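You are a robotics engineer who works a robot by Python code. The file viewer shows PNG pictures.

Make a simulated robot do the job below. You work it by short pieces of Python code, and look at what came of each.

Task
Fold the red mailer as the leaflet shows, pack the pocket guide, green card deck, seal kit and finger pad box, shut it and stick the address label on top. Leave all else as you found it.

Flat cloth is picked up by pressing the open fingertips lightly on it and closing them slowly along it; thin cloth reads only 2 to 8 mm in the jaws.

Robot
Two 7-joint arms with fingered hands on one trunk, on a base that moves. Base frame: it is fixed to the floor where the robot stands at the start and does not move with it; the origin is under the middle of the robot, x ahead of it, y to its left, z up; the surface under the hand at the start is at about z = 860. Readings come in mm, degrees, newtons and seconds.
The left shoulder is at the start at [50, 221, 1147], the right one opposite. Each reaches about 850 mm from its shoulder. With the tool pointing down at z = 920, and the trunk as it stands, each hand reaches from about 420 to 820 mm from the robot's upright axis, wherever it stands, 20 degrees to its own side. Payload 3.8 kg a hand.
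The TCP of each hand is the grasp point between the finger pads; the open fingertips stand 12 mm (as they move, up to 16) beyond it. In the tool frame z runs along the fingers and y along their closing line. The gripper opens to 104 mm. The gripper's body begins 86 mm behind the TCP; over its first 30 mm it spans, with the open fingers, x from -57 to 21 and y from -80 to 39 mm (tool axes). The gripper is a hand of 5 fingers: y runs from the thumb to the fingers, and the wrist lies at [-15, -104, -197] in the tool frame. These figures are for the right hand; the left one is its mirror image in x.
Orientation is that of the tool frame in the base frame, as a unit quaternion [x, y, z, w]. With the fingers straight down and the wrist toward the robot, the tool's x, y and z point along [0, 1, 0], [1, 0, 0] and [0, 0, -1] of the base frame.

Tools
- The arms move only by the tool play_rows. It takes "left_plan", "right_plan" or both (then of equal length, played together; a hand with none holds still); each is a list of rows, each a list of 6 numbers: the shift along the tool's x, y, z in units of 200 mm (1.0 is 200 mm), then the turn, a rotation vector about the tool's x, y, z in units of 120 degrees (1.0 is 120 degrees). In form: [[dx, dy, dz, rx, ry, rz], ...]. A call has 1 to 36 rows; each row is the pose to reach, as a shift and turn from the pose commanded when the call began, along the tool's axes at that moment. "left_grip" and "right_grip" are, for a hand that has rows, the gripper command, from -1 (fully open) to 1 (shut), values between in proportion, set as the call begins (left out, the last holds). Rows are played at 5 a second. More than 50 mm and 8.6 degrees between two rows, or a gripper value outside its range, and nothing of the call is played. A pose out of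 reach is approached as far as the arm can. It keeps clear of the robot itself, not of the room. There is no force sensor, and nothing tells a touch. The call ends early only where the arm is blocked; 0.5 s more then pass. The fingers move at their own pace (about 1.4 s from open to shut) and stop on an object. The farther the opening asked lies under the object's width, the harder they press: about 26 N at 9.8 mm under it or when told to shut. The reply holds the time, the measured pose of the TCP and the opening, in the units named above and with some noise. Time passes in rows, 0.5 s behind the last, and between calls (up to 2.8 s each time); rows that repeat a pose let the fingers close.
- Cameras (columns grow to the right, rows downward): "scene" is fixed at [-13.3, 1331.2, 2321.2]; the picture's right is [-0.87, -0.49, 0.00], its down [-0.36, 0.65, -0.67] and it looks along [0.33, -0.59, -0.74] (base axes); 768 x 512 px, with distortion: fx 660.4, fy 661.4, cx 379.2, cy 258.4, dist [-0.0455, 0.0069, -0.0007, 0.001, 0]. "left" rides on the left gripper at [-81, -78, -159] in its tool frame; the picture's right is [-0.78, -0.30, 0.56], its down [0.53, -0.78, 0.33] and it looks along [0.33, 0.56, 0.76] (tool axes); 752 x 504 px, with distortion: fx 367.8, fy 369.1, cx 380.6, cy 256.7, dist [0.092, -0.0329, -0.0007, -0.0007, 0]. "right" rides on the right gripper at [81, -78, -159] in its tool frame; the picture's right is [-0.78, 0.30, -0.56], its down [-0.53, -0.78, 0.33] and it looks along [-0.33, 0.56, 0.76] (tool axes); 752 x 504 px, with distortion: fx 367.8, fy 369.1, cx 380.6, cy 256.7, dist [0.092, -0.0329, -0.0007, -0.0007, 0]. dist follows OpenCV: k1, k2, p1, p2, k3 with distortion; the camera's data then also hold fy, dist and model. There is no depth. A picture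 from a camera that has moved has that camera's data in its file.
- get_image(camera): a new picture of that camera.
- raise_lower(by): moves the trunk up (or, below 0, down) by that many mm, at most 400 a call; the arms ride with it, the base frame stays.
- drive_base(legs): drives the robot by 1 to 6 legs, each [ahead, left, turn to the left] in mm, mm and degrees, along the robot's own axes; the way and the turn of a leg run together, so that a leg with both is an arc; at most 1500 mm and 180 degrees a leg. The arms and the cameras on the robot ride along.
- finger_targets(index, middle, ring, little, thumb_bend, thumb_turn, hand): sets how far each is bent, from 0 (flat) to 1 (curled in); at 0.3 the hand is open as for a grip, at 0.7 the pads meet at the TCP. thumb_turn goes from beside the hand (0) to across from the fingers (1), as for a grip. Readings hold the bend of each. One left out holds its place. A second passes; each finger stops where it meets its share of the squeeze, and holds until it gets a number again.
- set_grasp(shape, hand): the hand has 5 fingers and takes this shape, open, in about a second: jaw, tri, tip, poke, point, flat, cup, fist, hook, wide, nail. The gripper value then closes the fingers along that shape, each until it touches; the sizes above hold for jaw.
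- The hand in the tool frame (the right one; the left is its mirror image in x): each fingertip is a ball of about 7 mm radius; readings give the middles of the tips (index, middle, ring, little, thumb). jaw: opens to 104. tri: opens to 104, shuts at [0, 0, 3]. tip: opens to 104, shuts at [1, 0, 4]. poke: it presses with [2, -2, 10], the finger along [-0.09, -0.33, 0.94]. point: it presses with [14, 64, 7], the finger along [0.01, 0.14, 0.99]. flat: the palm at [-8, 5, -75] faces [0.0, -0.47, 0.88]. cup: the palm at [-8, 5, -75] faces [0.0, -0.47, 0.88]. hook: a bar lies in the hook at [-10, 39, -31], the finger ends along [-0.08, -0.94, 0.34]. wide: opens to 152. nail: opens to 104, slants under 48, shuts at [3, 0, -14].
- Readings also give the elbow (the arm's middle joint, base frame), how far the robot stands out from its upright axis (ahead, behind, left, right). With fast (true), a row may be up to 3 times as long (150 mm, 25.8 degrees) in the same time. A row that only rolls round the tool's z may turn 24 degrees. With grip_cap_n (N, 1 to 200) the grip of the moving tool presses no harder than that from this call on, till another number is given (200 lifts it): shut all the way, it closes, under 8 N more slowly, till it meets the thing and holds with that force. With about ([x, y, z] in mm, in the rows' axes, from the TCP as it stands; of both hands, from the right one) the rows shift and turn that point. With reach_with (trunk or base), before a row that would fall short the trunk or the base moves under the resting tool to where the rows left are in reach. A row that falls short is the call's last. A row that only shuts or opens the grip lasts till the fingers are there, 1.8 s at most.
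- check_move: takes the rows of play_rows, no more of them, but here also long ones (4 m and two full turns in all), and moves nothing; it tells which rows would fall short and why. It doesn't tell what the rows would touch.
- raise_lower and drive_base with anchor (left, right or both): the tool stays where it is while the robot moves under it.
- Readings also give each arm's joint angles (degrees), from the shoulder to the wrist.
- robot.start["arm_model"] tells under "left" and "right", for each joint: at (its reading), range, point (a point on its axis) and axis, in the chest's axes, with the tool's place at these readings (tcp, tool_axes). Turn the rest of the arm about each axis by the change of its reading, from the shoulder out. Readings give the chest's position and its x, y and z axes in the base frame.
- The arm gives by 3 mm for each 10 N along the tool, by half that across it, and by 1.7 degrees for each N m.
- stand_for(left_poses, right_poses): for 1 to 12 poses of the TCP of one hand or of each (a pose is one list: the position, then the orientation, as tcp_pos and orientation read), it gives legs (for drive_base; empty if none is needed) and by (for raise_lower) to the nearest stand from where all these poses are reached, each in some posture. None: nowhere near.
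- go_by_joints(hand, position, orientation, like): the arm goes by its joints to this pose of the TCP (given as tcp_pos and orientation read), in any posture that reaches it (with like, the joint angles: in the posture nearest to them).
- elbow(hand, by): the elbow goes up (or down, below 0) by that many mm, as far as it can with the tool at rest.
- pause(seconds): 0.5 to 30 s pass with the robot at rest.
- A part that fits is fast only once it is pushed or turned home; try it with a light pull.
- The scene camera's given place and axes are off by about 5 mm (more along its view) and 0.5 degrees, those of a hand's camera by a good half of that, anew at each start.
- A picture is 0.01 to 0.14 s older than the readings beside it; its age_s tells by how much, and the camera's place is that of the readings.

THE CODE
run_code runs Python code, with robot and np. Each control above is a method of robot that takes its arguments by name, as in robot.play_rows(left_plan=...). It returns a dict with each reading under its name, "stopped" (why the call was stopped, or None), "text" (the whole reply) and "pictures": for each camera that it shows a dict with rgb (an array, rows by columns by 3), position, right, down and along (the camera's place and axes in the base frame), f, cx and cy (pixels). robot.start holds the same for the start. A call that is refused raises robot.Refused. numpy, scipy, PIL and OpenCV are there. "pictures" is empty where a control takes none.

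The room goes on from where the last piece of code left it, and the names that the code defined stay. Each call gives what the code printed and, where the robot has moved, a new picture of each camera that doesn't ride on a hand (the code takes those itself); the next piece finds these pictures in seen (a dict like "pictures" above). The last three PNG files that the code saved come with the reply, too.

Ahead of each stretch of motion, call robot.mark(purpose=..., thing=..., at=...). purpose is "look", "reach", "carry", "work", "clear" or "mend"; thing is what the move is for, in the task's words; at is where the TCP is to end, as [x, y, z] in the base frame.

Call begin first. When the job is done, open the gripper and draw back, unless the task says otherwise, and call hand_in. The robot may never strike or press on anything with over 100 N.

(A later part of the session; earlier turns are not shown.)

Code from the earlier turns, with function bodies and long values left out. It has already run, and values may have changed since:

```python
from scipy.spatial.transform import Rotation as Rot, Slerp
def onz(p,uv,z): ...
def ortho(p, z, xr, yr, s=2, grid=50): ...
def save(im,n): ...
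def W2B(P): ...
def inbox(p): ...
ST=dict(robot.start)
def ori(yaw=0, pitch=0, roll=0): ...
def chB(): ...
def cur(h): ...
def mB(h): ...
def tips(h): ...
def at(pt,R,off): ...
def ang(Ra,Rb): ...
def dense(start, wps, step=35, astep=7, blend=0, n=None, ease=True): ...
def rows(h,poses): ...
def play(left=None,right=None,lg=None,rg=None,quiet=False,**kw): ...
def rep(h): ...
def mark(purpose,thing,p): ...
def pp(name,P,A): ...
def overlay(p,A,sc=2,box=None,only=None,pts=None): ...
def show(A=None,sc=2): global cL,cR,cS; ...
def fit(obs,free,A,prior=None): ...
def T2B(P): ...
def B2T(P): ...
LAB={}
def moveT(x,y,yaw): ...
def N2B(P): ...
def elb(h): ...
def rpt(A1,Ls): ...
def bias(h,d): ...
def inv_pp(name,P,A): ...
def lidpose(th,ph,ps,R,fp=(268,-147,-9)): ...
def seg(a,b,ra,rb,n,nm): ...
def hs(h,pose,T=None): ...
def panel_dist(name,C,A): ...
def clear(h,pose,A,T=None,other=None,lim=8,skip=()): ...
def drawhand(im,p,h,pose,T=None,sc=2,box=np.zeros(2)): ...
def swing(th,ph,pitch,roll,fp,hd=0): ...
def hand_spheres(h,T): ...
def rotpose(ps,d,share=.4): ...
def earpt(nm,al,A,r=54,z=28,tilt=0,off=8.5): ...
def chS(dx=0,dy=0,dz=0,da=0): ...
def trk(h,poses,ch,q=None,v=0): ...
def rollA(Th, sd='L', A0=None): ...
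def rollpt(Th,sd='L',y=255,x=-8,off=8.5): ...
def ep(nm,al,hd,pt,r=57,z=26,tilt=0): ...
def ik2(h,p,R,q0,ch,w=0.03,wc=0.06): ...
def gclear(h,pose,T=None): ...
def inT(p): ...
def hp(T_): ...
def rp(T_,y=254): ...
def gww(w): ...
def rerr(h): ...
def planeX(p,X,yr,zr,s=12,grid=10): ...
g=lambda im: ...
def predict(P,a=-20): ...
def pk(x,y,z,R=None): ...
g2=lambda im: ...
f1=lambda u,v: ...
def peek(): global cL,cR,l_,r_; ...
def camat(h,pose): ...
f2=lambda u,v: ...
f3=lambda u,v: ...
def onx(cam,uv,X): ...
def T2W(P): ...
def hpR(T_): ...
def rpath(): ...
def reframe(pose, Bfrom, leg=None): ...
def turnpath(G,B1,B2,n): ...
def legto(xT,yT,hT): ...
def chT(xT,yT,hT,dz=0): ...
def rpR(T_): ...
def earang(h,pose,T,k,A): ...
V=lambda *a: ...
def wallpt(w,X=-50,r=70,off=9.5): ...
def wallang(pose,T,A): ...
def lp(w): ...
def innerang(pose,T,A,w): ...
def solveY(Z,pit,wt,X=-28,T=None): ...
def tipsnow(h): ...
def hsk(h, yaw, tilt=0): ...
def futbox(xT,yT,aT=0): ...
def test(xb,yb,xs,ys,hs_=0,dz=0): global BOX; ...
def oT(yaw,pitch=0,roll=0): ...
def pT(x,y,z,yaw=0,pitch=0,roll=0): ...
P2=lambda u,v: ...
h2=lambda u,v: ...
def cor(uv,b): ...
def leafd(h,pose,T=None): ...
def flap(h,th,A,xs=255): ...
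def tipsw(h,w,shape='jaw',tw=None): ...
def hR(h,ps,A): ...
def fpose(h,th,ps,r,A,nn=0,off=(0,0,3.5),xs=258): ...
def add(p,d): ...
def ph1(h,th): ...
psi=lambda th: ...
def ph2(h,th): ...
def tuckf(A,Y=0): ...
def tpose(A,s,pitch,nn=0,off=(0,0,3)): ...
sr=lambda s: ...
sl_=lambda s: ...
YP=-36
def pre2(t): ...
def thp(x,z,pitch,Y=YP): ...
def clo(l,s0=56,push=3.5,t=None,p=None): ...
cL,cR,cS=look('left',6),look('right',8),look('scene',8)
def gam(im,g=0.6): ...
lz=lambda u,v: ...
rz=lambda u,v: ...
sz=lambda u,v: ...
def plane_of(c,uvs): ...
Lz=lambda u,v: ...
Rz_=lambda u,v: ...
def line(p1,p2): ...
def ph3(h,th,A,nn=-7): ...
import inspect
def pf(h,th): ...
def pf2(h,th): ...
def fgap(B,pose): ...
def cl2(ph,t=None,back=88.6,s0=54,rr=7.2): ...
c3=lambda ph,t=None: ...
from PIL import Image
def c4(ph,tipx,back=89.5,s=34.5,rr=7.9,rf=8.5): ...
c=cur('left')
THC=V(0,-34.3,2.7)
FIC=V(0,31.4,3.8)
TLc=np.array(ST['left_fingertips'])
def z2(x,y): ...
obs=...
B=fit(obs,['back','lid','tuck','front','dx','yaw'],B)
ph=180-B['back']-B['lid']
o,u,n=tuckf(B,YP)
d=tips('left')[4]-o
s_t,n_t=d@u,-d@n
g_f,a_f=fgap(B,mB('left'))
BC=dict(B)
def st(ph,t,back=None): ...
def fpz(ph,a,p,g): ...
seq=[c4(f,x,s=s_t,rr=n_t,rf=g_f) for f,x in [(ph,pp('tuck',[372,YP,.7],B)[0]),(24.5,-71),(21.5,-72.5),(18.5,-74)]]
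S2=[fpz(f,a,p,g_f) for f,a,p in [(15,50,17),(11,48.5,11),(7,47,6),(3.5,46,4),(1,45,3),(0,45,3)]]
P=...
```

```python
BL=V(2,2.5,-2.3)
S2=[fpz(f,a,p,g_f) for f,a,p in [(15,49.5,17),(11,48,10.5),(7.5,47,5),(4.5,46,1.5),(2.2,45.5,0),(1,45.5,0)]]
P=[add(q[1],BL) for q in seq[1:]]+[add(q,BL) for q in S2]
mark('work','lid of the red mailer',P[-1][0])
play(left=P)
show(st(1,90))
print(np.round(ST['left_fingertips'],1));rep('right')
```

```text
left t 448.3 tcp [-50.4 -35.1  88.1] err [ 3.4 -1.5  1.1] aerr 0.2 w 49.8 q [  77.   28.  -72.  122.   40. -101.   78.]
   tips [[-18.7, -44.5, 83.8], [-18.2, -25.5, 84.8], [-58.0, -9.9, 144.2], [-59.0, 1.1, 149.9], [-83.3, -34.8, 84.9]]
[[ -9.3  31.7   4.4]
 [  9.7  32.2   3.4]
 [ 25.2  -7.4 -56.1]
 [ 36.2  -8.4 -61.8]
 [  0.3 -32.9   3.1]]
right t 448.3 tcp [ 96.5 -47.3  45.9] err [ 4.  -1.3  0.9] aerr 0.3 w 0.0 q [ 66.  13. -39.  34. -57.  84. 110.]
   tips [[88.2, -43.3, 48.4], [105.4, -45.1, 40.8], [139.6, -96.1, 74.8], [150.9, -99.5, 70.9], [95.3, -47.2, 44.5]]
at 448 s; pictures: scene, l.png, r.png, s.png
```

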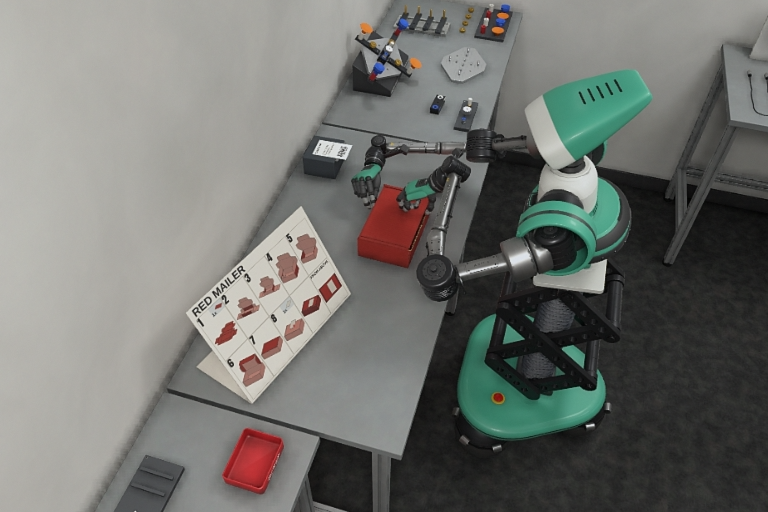

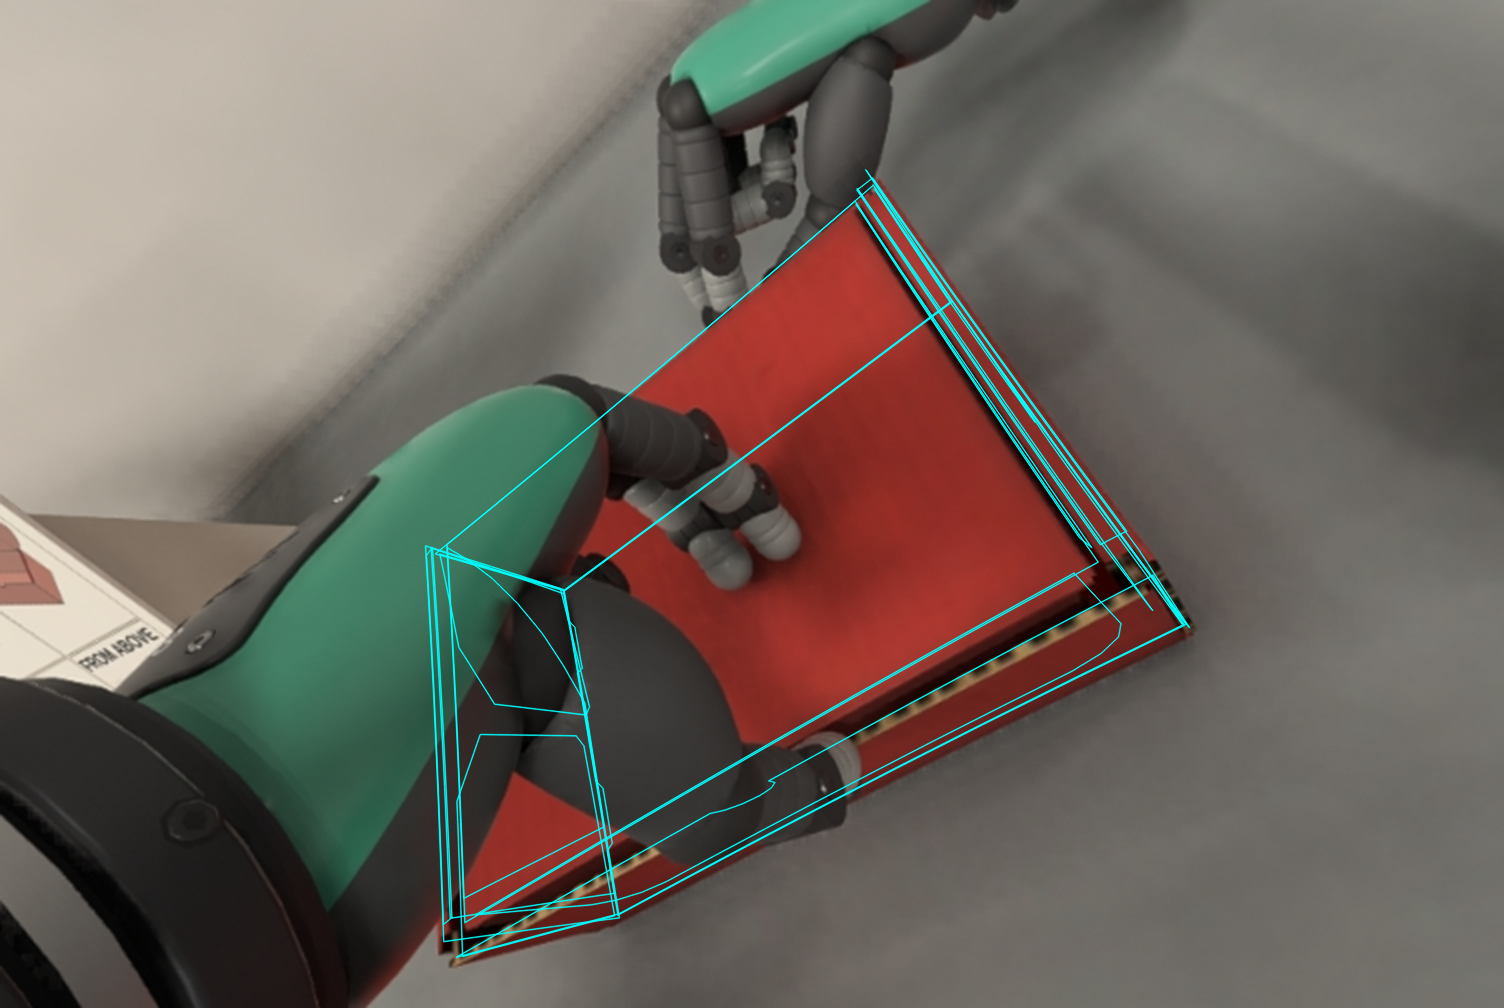

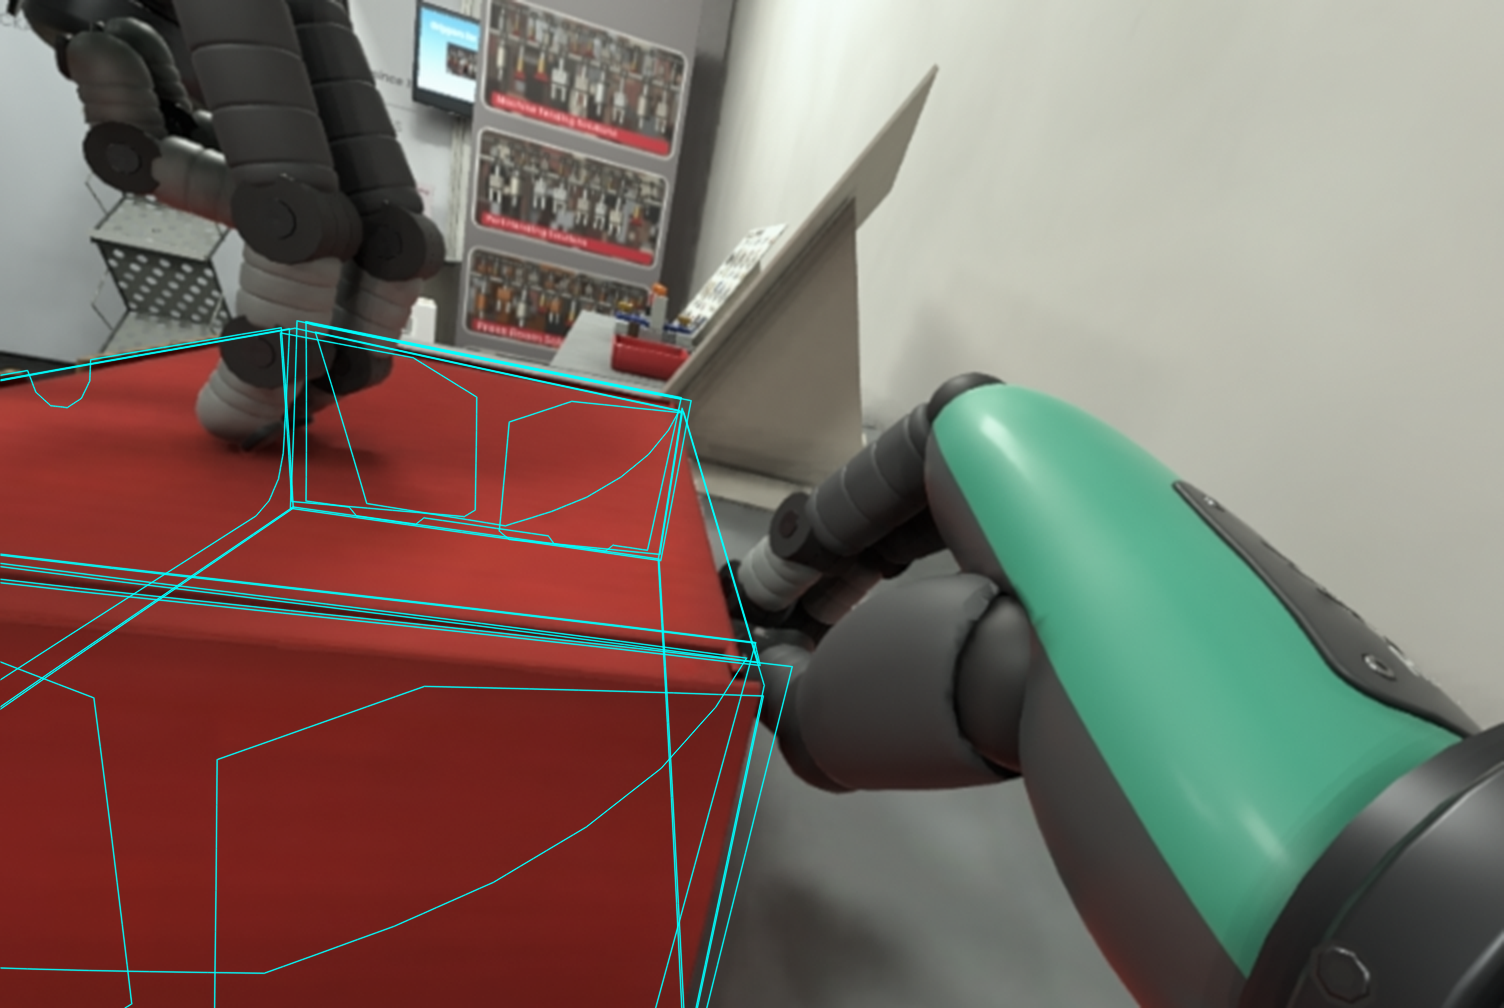

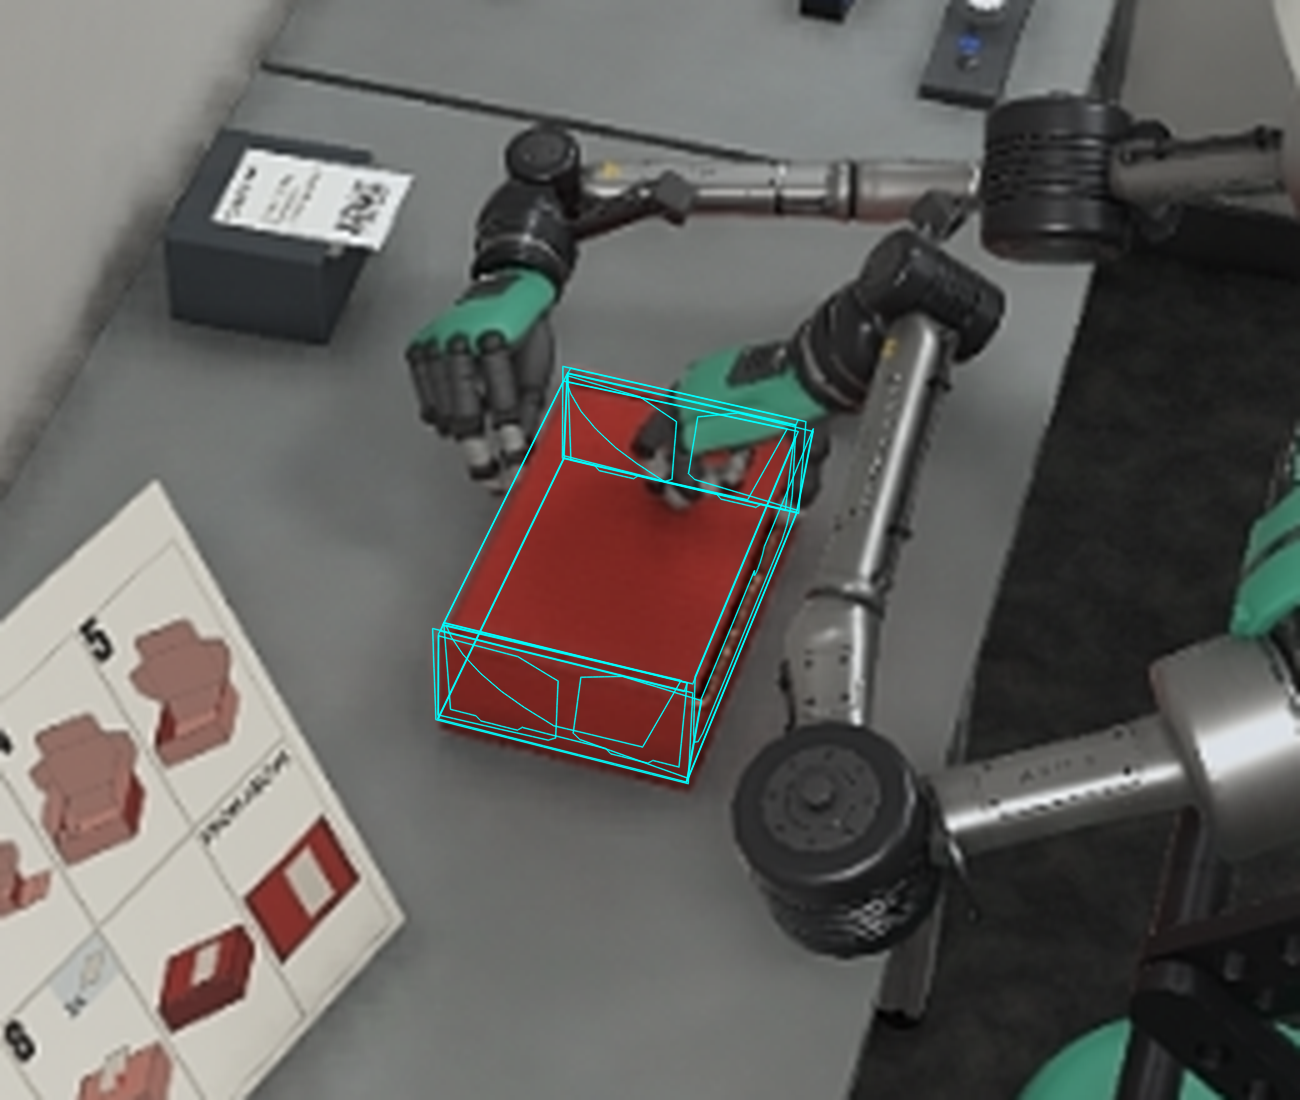

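```python
Image.fromarray(cR['rgb']).crop((0,140,420,380)).resize((1680,960),Image.LANCZOS).save('r.png')
Image.fromarray(cL['rgb']).crop((400,60,640,400)).resize((960,1360),Image.LANCZOS).save('l.png')
```

```text
at 448 s; pictures: r.png, l.png
```

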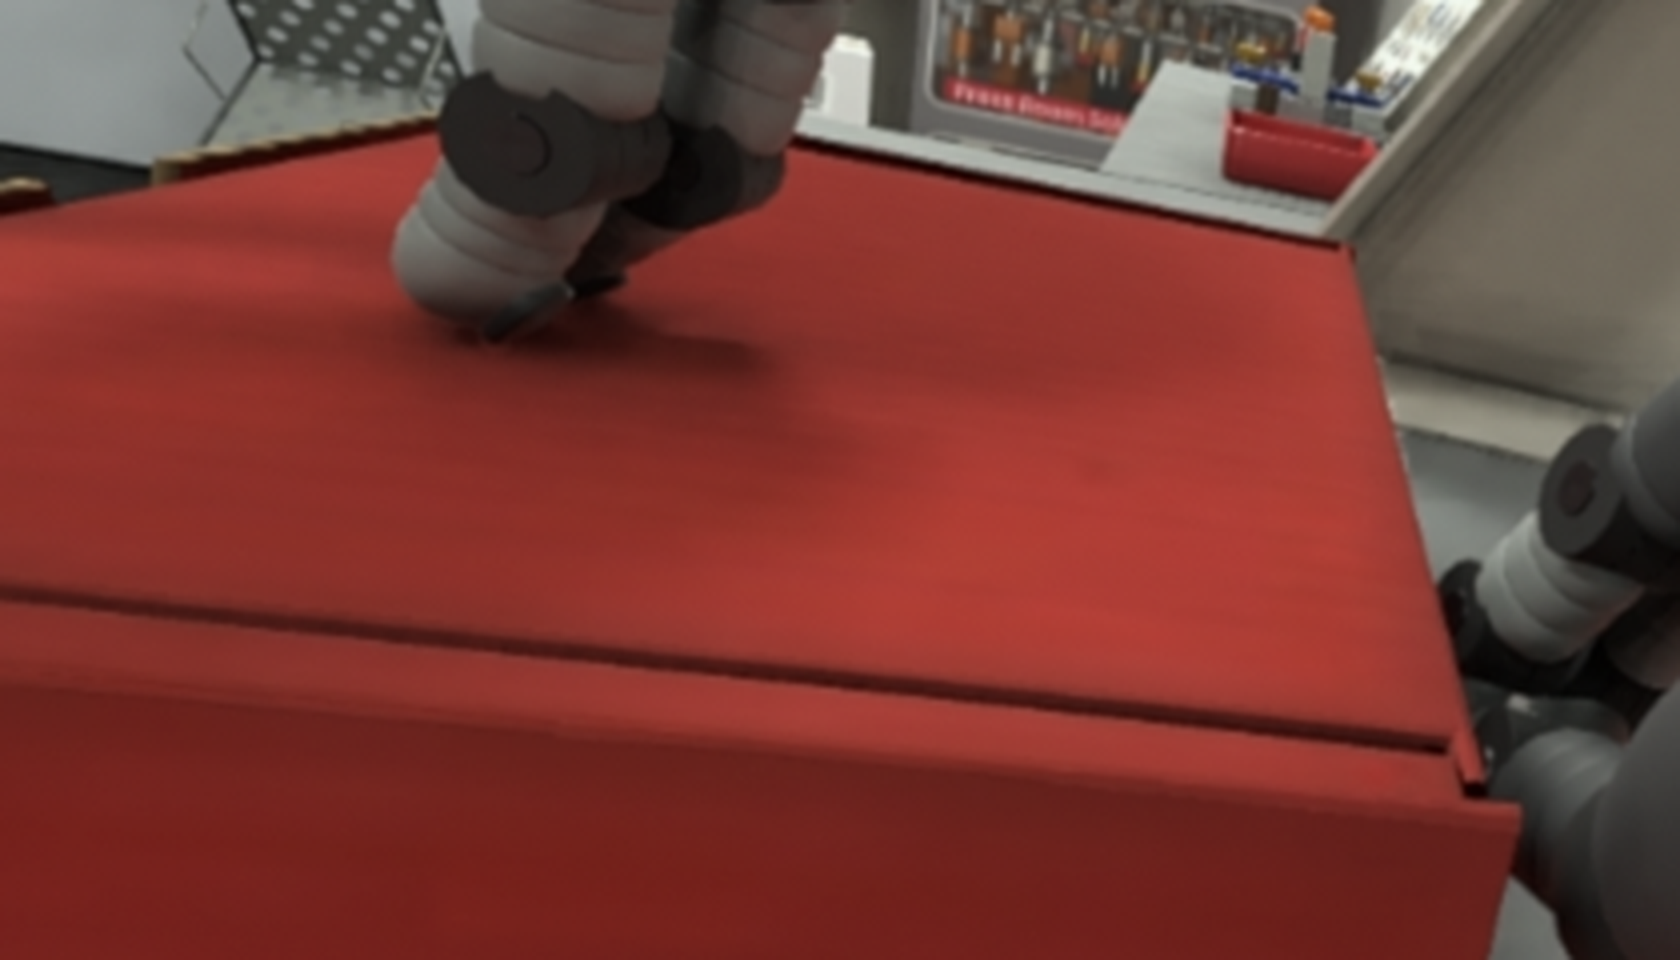

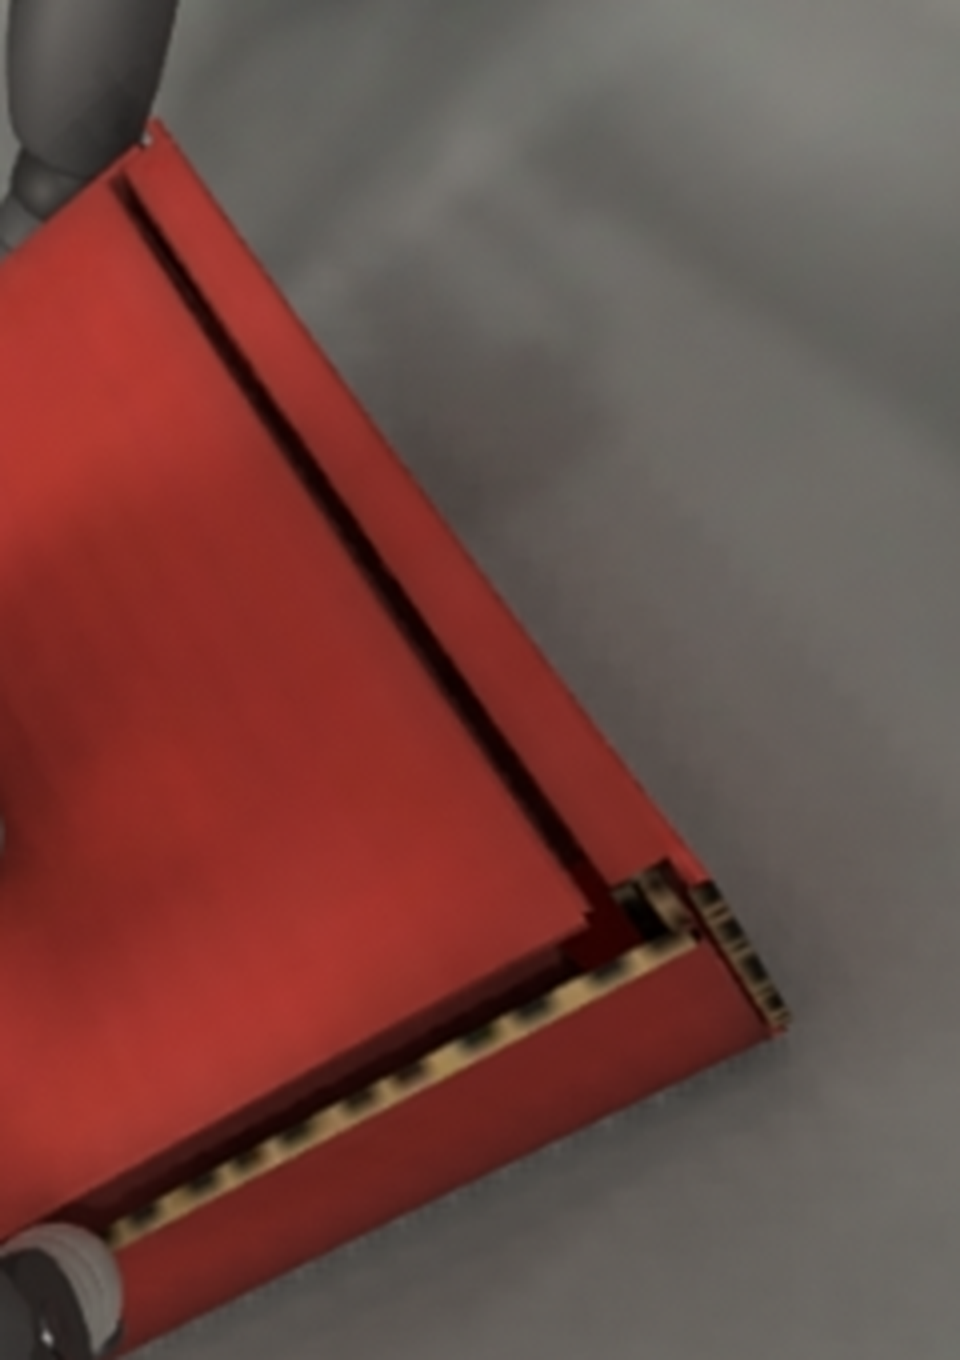

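```python
c=cur('left');P=[add(c,V(-2,1,6)),add(c,V(-4,8,20)),add(c,V(-6,22,34))]
mark('clear','lid of the red mailer',P[-1][0])
play(left=P)
show(st(0.5,90))
Image.fromarray(cR['rgb']).crop((0,140,420,380)).resize((1680,960),Image.LANCZOS).save('r.png')
```

```text
left t 449.5 tcp [-57.6 -11.6 120.9] err [ 2.2  0.1 -0.1] aerr 0.1 w 49.8 q [  79.   31.  -67.  126.   45. -104.   76.]
   tips [[-26.0, -20.9, 116.6], [-25.4, -1.9, 117.5], [-64.2, 12.8, 175.9], [-66.1, 24.8, 182.6], [-90.5, -11.2, 117.8]]
at 449 s; pictures: scene, l.png, s.png, r.png
```

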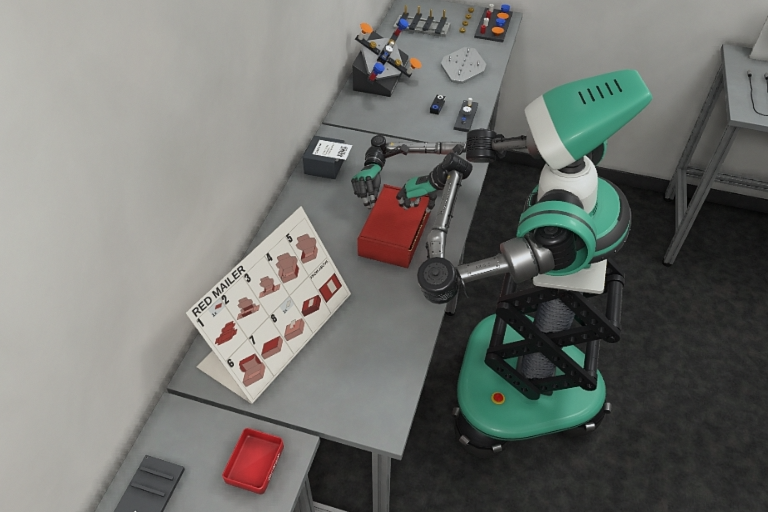

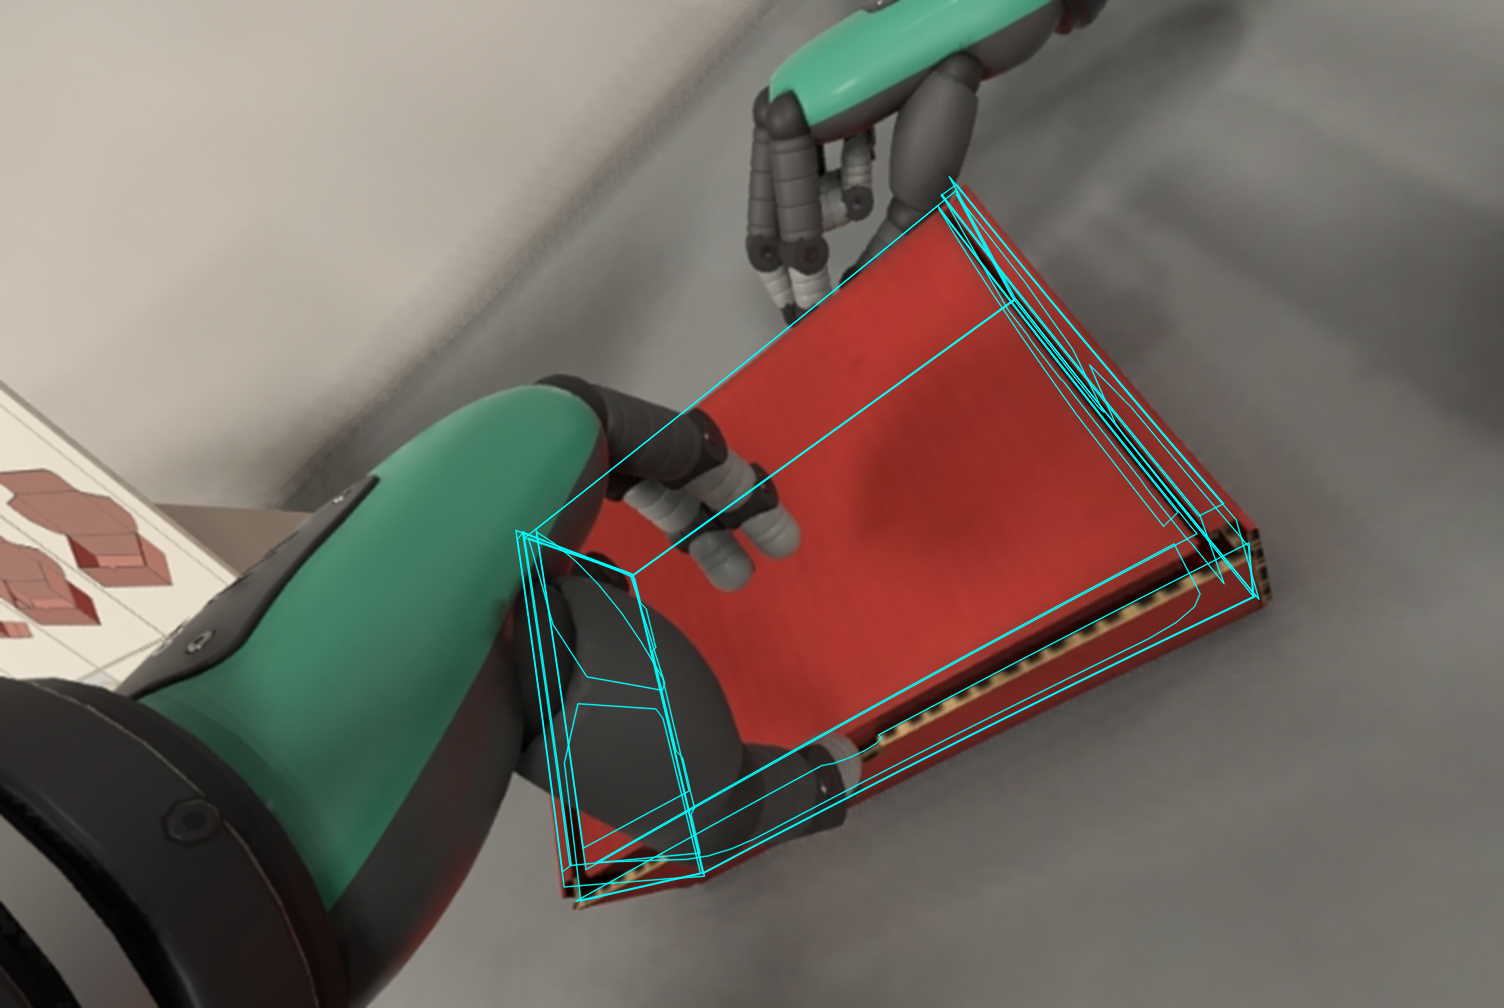

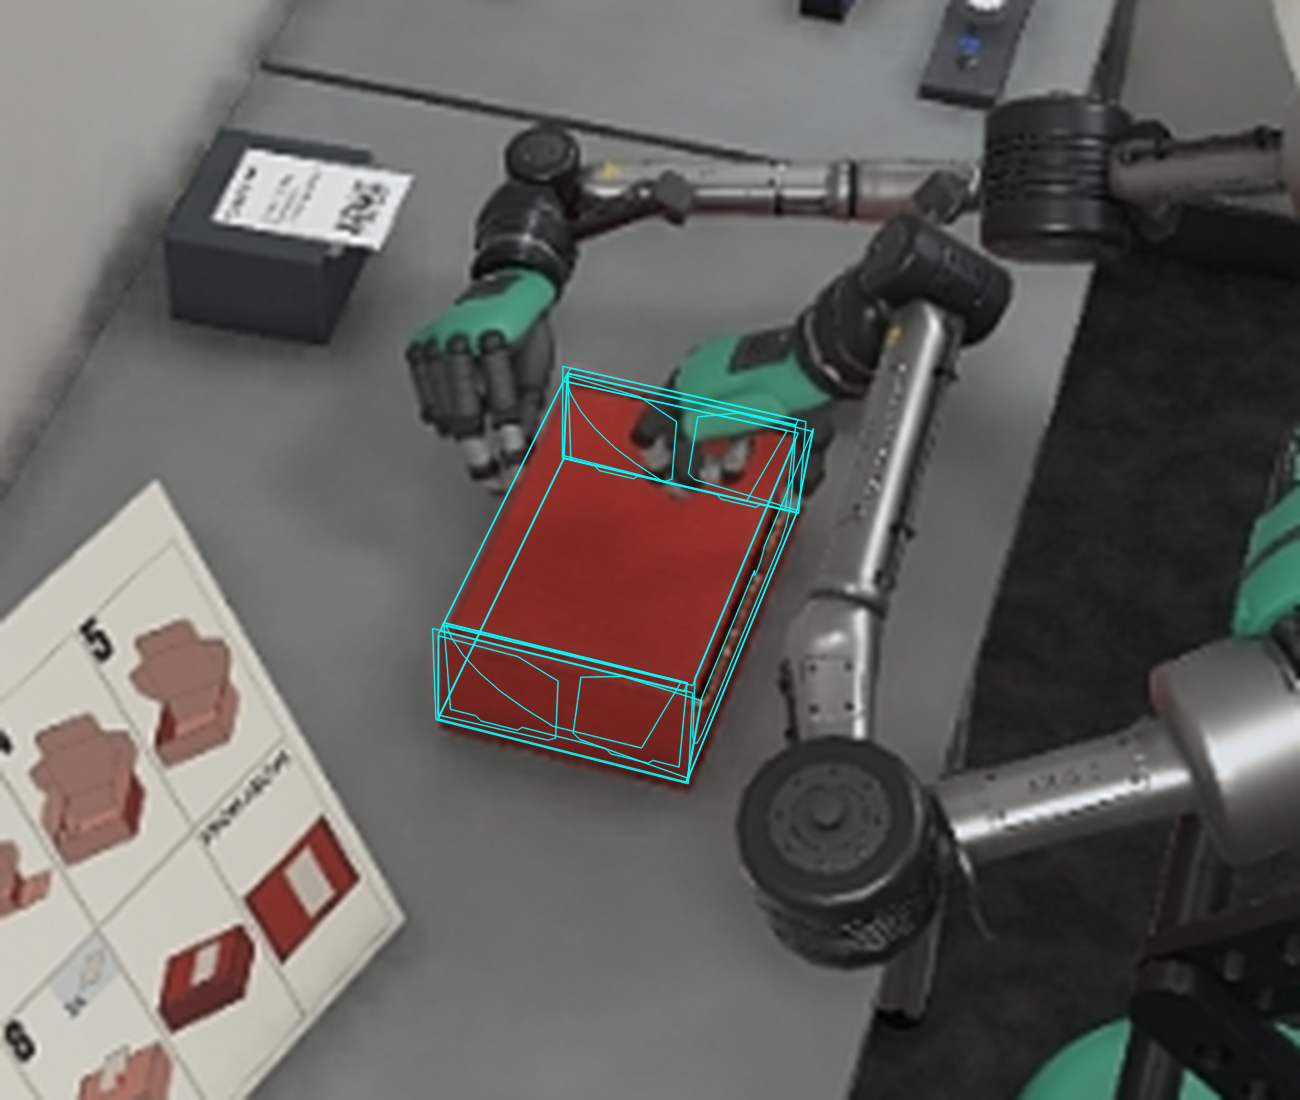

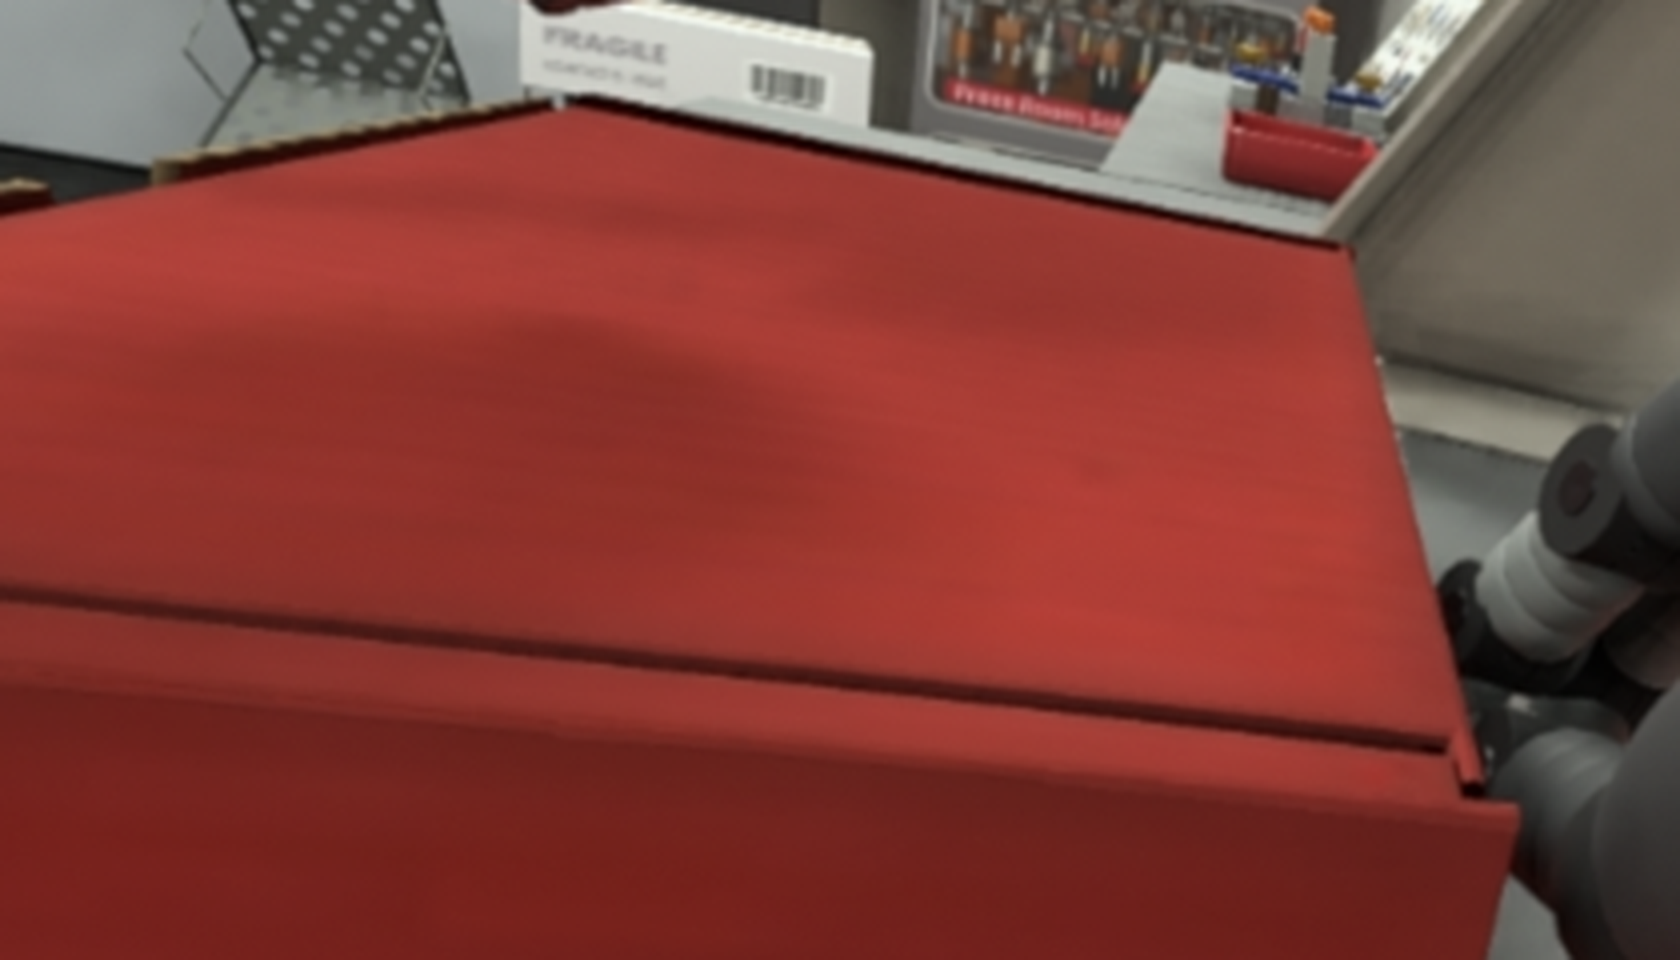

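```python
CL={k:inbox(c) for k,c in (('l',cL),('r',cR),('s',cS))}
print('lid corners r-cam',onz(CL['r'],(565/4,140+112/4),76),onz(CL['r'],(1345/4,140+250/4),76),onz(CL['r'],(1452/4,140+735/4),76))
print('lid corners l-cam',onz(CL['l'],(1197/2,542/2),76),onz(CL['l'],(942/2,211/2),76))
import cv2
H=cv2.getPerspectiveTransform(np.float32([(382,261),(438,387),(328,430),(277,295)]),np.float32([(0,1),(1,1),(1,0),(0,0)]))
print(cv2.perspectiveTransform(np.float32([[(393,318),(408,357),(328,389),(312,347)]]),H).round(3))
save(ortho(CL['l'],76,(-110,110),(-150,150),4),'l')
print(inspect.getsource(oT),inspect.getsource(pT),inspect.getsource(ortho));print(LAB)
print(B2T(cur('right')[0]),B2T(cur('left')[0]))
```

```text
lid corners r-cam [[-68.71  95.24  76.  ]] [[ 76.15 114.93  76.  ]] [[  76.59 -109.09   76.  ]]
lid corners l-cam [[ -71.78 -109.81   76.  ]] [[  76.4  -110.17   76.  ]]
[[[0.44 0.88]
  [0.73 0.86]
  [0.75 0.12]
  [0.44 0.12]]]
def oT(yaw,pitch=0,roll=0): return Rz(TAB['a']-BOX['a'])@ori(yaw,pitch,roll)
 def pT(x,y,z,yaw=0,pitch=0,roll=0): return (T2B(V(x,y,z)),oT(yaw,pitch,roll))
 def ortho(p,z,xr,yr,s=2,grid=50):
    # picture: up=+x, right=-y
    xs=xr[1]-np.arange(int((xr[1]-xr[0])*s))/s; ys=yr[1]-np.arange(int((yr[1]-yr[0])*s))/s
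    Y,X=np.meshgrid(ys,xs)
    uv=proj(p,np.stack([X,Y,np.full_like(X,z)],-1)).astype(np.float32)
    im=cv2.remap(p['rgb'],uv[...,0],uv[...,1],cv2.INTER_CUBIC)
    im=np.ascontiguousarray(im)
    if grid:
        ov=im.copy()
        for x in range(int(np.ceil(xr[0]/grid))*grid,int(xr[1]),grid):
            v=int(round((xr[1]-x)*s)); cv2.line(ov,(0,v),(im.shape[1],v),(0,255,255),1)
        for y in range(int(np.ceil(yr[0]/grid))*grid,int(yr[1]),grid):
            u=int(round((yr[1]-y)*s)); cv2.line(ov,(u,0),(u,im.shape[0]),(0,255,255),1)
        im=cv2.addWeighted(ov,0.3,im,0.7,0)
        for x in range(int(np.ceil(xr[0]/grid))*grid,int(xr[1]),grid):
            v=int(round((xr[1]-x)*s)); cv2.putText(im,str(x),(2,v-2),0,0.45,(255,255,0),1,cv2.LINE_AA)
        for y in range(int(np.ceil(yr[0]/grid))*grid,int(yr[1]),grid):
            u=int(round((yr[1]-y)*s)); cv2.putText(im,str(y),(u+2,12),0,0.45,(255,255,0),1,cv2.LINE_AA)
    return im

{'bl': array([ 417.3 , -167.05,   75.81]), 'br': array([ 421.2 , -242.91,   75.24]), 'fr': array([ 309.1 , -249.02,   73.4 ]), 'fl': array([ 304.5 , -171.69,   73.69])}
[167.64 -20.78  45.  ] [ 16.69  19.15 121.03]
at 449 s; pictures: l.png
```

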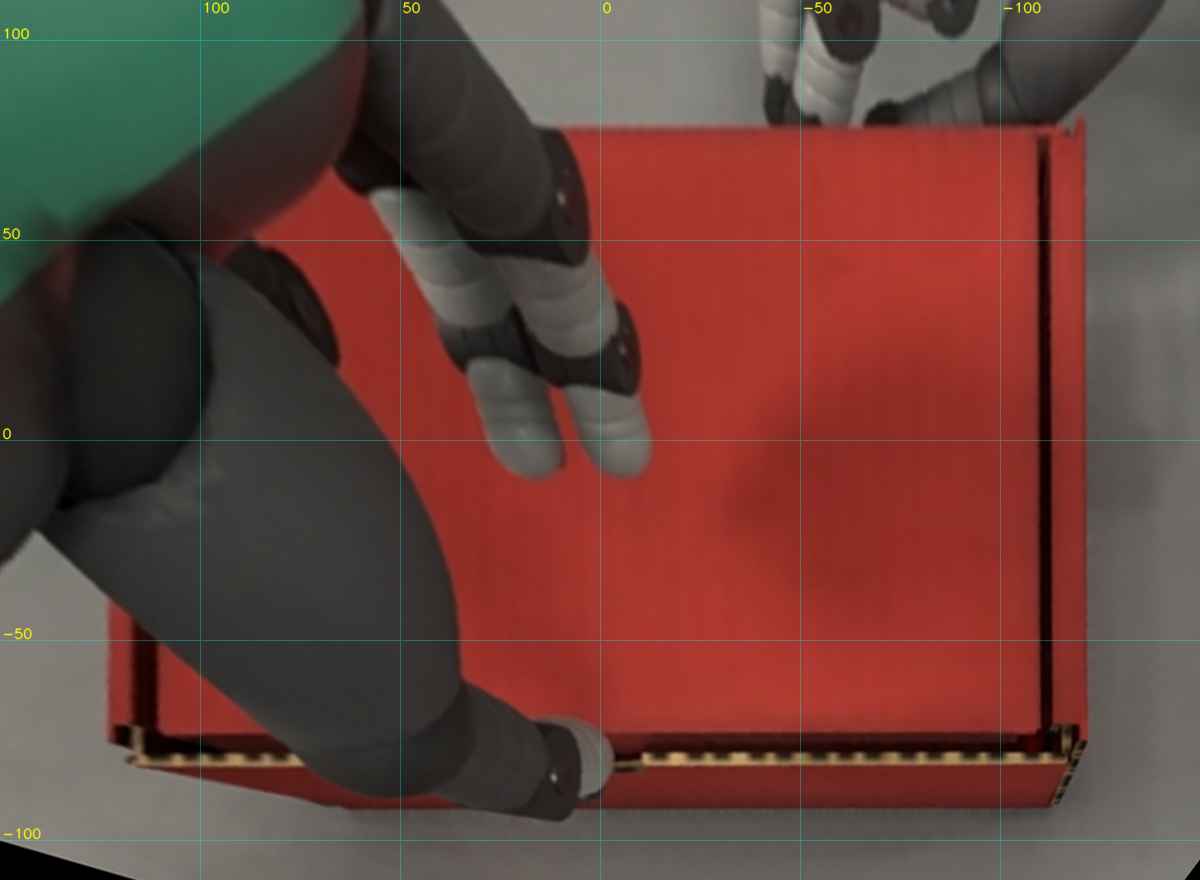

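```python
A=dict(BC,dx=2.7,yaw=0,back=91,lid=89,tuck=88,front=85.5,dustL=90,dustR=90)
LY=2.8
def dispd(h,pose,T=None):
    C,r,n=hs(h,pose,T);Q=B2T(C);lo=V(338,-270,-1);hi=V(445,-148,75)
    d=np.linalg.norm(Q-np.clip(Q,lo,hi),axis=1)-r;i=d.argmin()
    lo=V(305,-249,73);hi=V(420,-168,75);d2=np.linalg.norm(Q-np.clip(Q,lo,hi),axis=1)-r;j=d2.argmin()
    return round(float(d[i])),n[i],round(float(d2[j])),n[j]
G0=pT(321,-210,75.5,LY,62);PG=pT(272,-212,79,LY,62)
c2=cur('right');slR=Slerp([0,1],Rot.from_matrix([c2[1],PG[1]]));print(ang(c2[1],PG[1]))
wR=[(c2[0]+V(16,-10,8),sr(.03)),(T2B(V(205,-105,85)),sr(.35)),(T2B(V(232,-180,95)),sr(.75)),(T2B(V(252,-210,84)),sr(.96)),PG]
PR=dense(c2,wR,step=40,astep=7,blend=.8)
WT=(V(40,75,128),ori(-75,10))
PL=dense(cur('left'),[(V(-30,45,132),ori(-25,4)),WT],step=40,astep=7,blend=.8,n=len(PR)-2);PL+=[PL[-1]]*2
for i,(a,b) in enumerate(zip(PL,PR)):
    T=tipsw('right',min(34,i*12),'tri')
    print(i,a[0].round(),clear('left',a,A,TLc,lim=14),leafd('left',a,TLc)[0],B2T(b[0]).round(),clear('right',b,A,T,other=hs('left',a,TLc),lim=22),dispd('right',b,T))
print(clear('right',G0,A,T,lim=30),dispd('right',G0,T))
Q,E=trk('left',PL,chB(),v=5);print(E.max())
Q,E=trk('right',PR+[G0],chB(),v=2);print(E.max())
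```

```text
94.64853950874858
0 [-56.  -5. 122.] {} 252 [179. -30.  52.] {'indexM>back-': 19, 'indexT>back-': 9, 'thumbB>back-': 15, 'thumbM>back-': 13, 'thumbT>back-': 12, 'indexM>lid-': 19, 'indexT>lid+': 16, 'thumbB>lid-': 19, 'thumbB>lid+': 16, 'thumbM>lid+': 19, 'thumbB>dustR-': 21, 'thumbB>dustR+': 18, 'thumbB>earBR+': 18, 'thumbB>sideR-': 19, 'thumbB>sideR+': 16, 'thumbB>stripR-': 21, 'thumbB>stripR+': 20, 'thumbB>innerR+': 21, 'thumbB>innerR-': 19} (90, 'palm', 62, 'wrist')
1 [-49.  10. 125.] {} 238 [188. -47.  60.] {'indexT>back-': 21, 'thumbB>back-': 18, 'thumbM>back-': 18, 'thumbT>back-': 19, 'thumbB>lid-': 21, 'thumbM>lid+': 21, 'thumbB>earBR-': 19, 'thumbM>earBR+': 21, 'thumbB>sideR-': 16, 'thumbM>sideR+': 19, 'thumbB>stripR-': 21} (92, 'palm', 64, 'palm')
2 [-41.  24. 128.] {} 224 [193. -64.  67.] {'thumbM>back-': 19, 'thumbT>back-': 21, 'thumbM>earBR-': 20, 'thumbM>earBR+': 21, 'thumbB>sideR-': 21, 'thumbM>sideR-': 18, 'thumbM>sideR+': 19} (98, 'palm', 71, 'palm')
3 [-34.  37. 130.] {} 211 [198. -81.  74.] {'thumbM>sideR-': 21} (98, 'littleP', 78, 'littleP')
4 [-26.  46. 132.] {} 200 [203. -97.  81.] {} (97, 'littleP', 74, 'littleP')
5 [-17.  51. 131.] {} 193 [ 208. -112.   86.] {} (100, 'littleP', 73, 'littleP')
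6 [ -8.  54. 131.] {} 187 [ 212. -126.   88.] {} (103, 'littleP', 75, 'littleP')
7 [  1.  58. 130.] {} 180 [ 217. -139.   90.] {} (97, 'middleT', 72, 'middleT')
8 [  9.  62. 130.] {} 168 [ 222. -153.   91.] {} (92, 'middleT', 64, 'middleT')
9 [ 18.  66. 129.] {} 156 [ 227. -166.   93.] {} (89, 'middleT', 59, 'middleT')
10 [ 27.  69. 129.] {} 145 [ 232. -179.   94.] {} (85, 'middleT', 56, 'middleT')
11 [ 36.  73. 128.] {} 130 [ 239. -190.   91.] {} (79, 'middleT', 51, 'middleT')
12 [ 40.  75. 128.] {} 122 [ 246. -200.   88.] {} (73, 'middleT', 44, 'middleT')
13 [ 40.  75. 128.] {} 122 [ 257. -209.   83.] {} (62, 'middleT', 34, 'middleT')
14 [ 40.  75. 128.] {} 122 [ 272. -212.   79.] {} (48, 'middleT', 22, 'middleT')
{'cam>back+': 25, 'cam>lid-': 28, 'cam>dustR-': 28, 'cam>earBR-': 21, 'cam>sideR-': 19, 'cam>stripR-': 20, 'cam>innerR+': 26} (13, 'middleT', 5, 'thumbM')
0 [-56.  -5. 122.] e0.0 [  79.   33.  -66.  127.   46. -101.   73.] el [-209.  324.  212.]
5 [-17.  51. 131.] e0.0 [ 73.  52. -58. 123.  64. -71.  30.] el [-273.  399.  218.]
10 [ 27.  69. 129.] e0.0 [ 71.  48. -52. 101.  93. -67. -24.] el [-264.  387.  206.]
0.003398049621170475
0 [105. -55.  52.] e0.0 [ 65.  15. -38.  38. -58.  81. 112.] el [-180. -315.  150.]
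2 [119. -88.  67.] e0.0 [ 55.  26. -34.  61. -59.  65. 118.] el [-217. -371.  121.]
4 [ 130. -121.   81.] e0.0 [ 47.  34. -31.  76. -62.  50. 123.] el [-253. -410.  108.]
6 [ 141. -149.   88.] e0.0 [ 40.  40. -28.  87. -67.  34. 126.] el [-284. -436.  102.]
8 [ 152. -176.   91.] e0.0 [ 35.  46. -30.  95. -76.  16. 135.] el [-307. -459.  107.]
10 [ 163. -202.   94.] e0.0 [  24.   33.  -14.  100. -119.   16.  160.] el [-334. -413.   54.]
12 [ 177. -223.   88.] e0.0 [  19.   14.   -3.  101. -142.   16.  160.] el [-350. -330.   13.]
14 [ 204. -233.   79.] e0.0 [  21.    2.    1.   94. -153.    9.  155.] el [-339. -271.    9.]
0.0397515811076213
at 449 s; pictures: none, as the robot has not moved
```

```python
print([j['range'] for j in robot.start['arm_model']['right']['joints']] if 'joints' in robot.start['arm_model']['right'] else robot.start['arm_model']['right'])
for pit in (50,56):
    G0=pT(321,-210,75.5,LY,pit);PG=pT(272,-212,80,LY,pit)
    slR=Slerp([0,1],Rot.from_matrix([c2[1],PG[1]]))
    wR=[(c2[0]+V(16,-10,8),sr(.03)),(T2B(V(205,-105,85)),sr(.35)),(T2B(V(232,-180,95)),sr(.75)),(T2B(V(252,-210,85)),sr(.96)),PG]
    PR=dense(c2,wR,step=40,astep=7,blend=.8)
    Q,E=trk('right',PR+[G0],chB(),v=3);print(E.max())
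    print(clear('right',G0,A,T,lim=30),dispd('right',G0,T))
    print(robot.check_move(right_plan=rows('right',PR+[G0]))['text'][:900])
print(W2B(ST['right_elbow']) if 'right_elbow' in ST else ST.keys())
```

```text
{'at': [103.23, 19.74, -62.33, 97.42, -118.94, 107.38, -114.22], 'range': [[-66.0, 170.0], [-23.0, 147.0], [-147.0, 147.0], [2.0, 144.0], [-164.0, 164.0], [-115.0, 115.0], [-172.0, 172.0]], 'point': [[39.7, -152.2, 0.2], [39.7, -221.2, 0.2], [120.0, -250.8, 19.1], [312.7, -295.2, 78.6], [347.1, -210.6, 138.1], [361.5, -16.5, 247.1], [400.5, -16.5, 208.2]], 'axis': [[0.0, -1.0, -0.0001], [0.2291, 0.0001, -0.9734], [0.9162, -0.3377, 0.2156], [-0.3555, -0.4372, 0.8261], [0.0648, 0.8702, 0.4884], [-0.644, 0.4104, -0.6457], [0.7081, 0.0002, -0.7061]], 'slides': [False, False, False, False, False, False, False], 'tcp': [492.7, -1.4, 66.5], 'tool_axes': [[-0.0001, 1.0, 0.0002], [0.9901, 0.0001, 0.1406], [0.1406, 0.0002, -0.9901]]}
0 [104. -55.  51.] e0.0 [ 65.  15. -39.  38. -58.  81. 112.] el [-179. -314.  151.]
3 [ 125. -104.   74.] e0.0 [ 53.  31. -34.  69. -62.  58. 124.] el [-230. -394.  120.]
6 [ 141. -149.   88.] e0.0 [ 45.  43. -33.  87. -72.  36. 137.] el [-273. -445.  120.]
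9 [ 157. -189.   93.] e0.0 [  34.   42.  -24.   99. -114.   25.  170.] el [-307. -448.   96.]
12 [ 177. -222.   88.] e0.0 [  23.   12.   -2.  103. -153.   33.  170.] el [-332. -322.   18.]
15 [ 253. -229.   76.] e0.0 [  35.   -8.   11.   84. -161.   26.  151.] el [-280. -224.   41.]
0.027104080994087558
{} (9, 'middleT', 3, 'thumbM')
every row is in reach
right fingertips at the last pose, as now bent (base frame): [[928.0, -80.0, 933.0], [930.0, -98.0, 933.0], [882.0, -129.0, 973.0], [881.0, -141.0, 974.0], [927.0, -90.0, 932.0]]
0 [104. -55.  52.] e0.0 [ 65.  15. -39.  38. -58.  81. 112.] el [-180. -314.  151.]
3 [ 125. -105.   74.] e0.0 [ 52.  31. -33.  69. -61.  58. 122.] el [-233. -393.  117.]
6 [ 141. -149.   88.] e0.0 [ 42.  41. -31.  87. -70.  35. 132.] el [-279. -441.  111.]
9 [ 157. -189.   93.] e0.0 [  33.   44.  -26.   99. -109.   17.  165.] el [-313. -454.   98.]
12 [ 177. -223.   88.] e0.0 [  21.   15.   -4.  102. -151.   24.  170.] el [-342. -335.   17.]
15 [ 253. -229.   76.] e0.0 [  32.    1.    2.   83. -161.   15.  161.] el [-290. -264.   32.]
0.028718622259822864
{'cam>back+': 30, 'cam>earBR-': 28, 'cam>sideR-': 23, 'cam>stripR-': 24} (11, 'middleT', 4, 'thumbM')
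every row is in reach
right fingertips at the last pose, as now bent (base frame): [[928.0, -80.0, 933.0], [930.0, -98.0, 933.0], [879.0, -130.0, 967.0], [877.0, -142.0, 968.0], [927.0, -90.0, 933.0]]
[-175.25 -306.04  152.9 ]
at 449 s; pictures: scene
```

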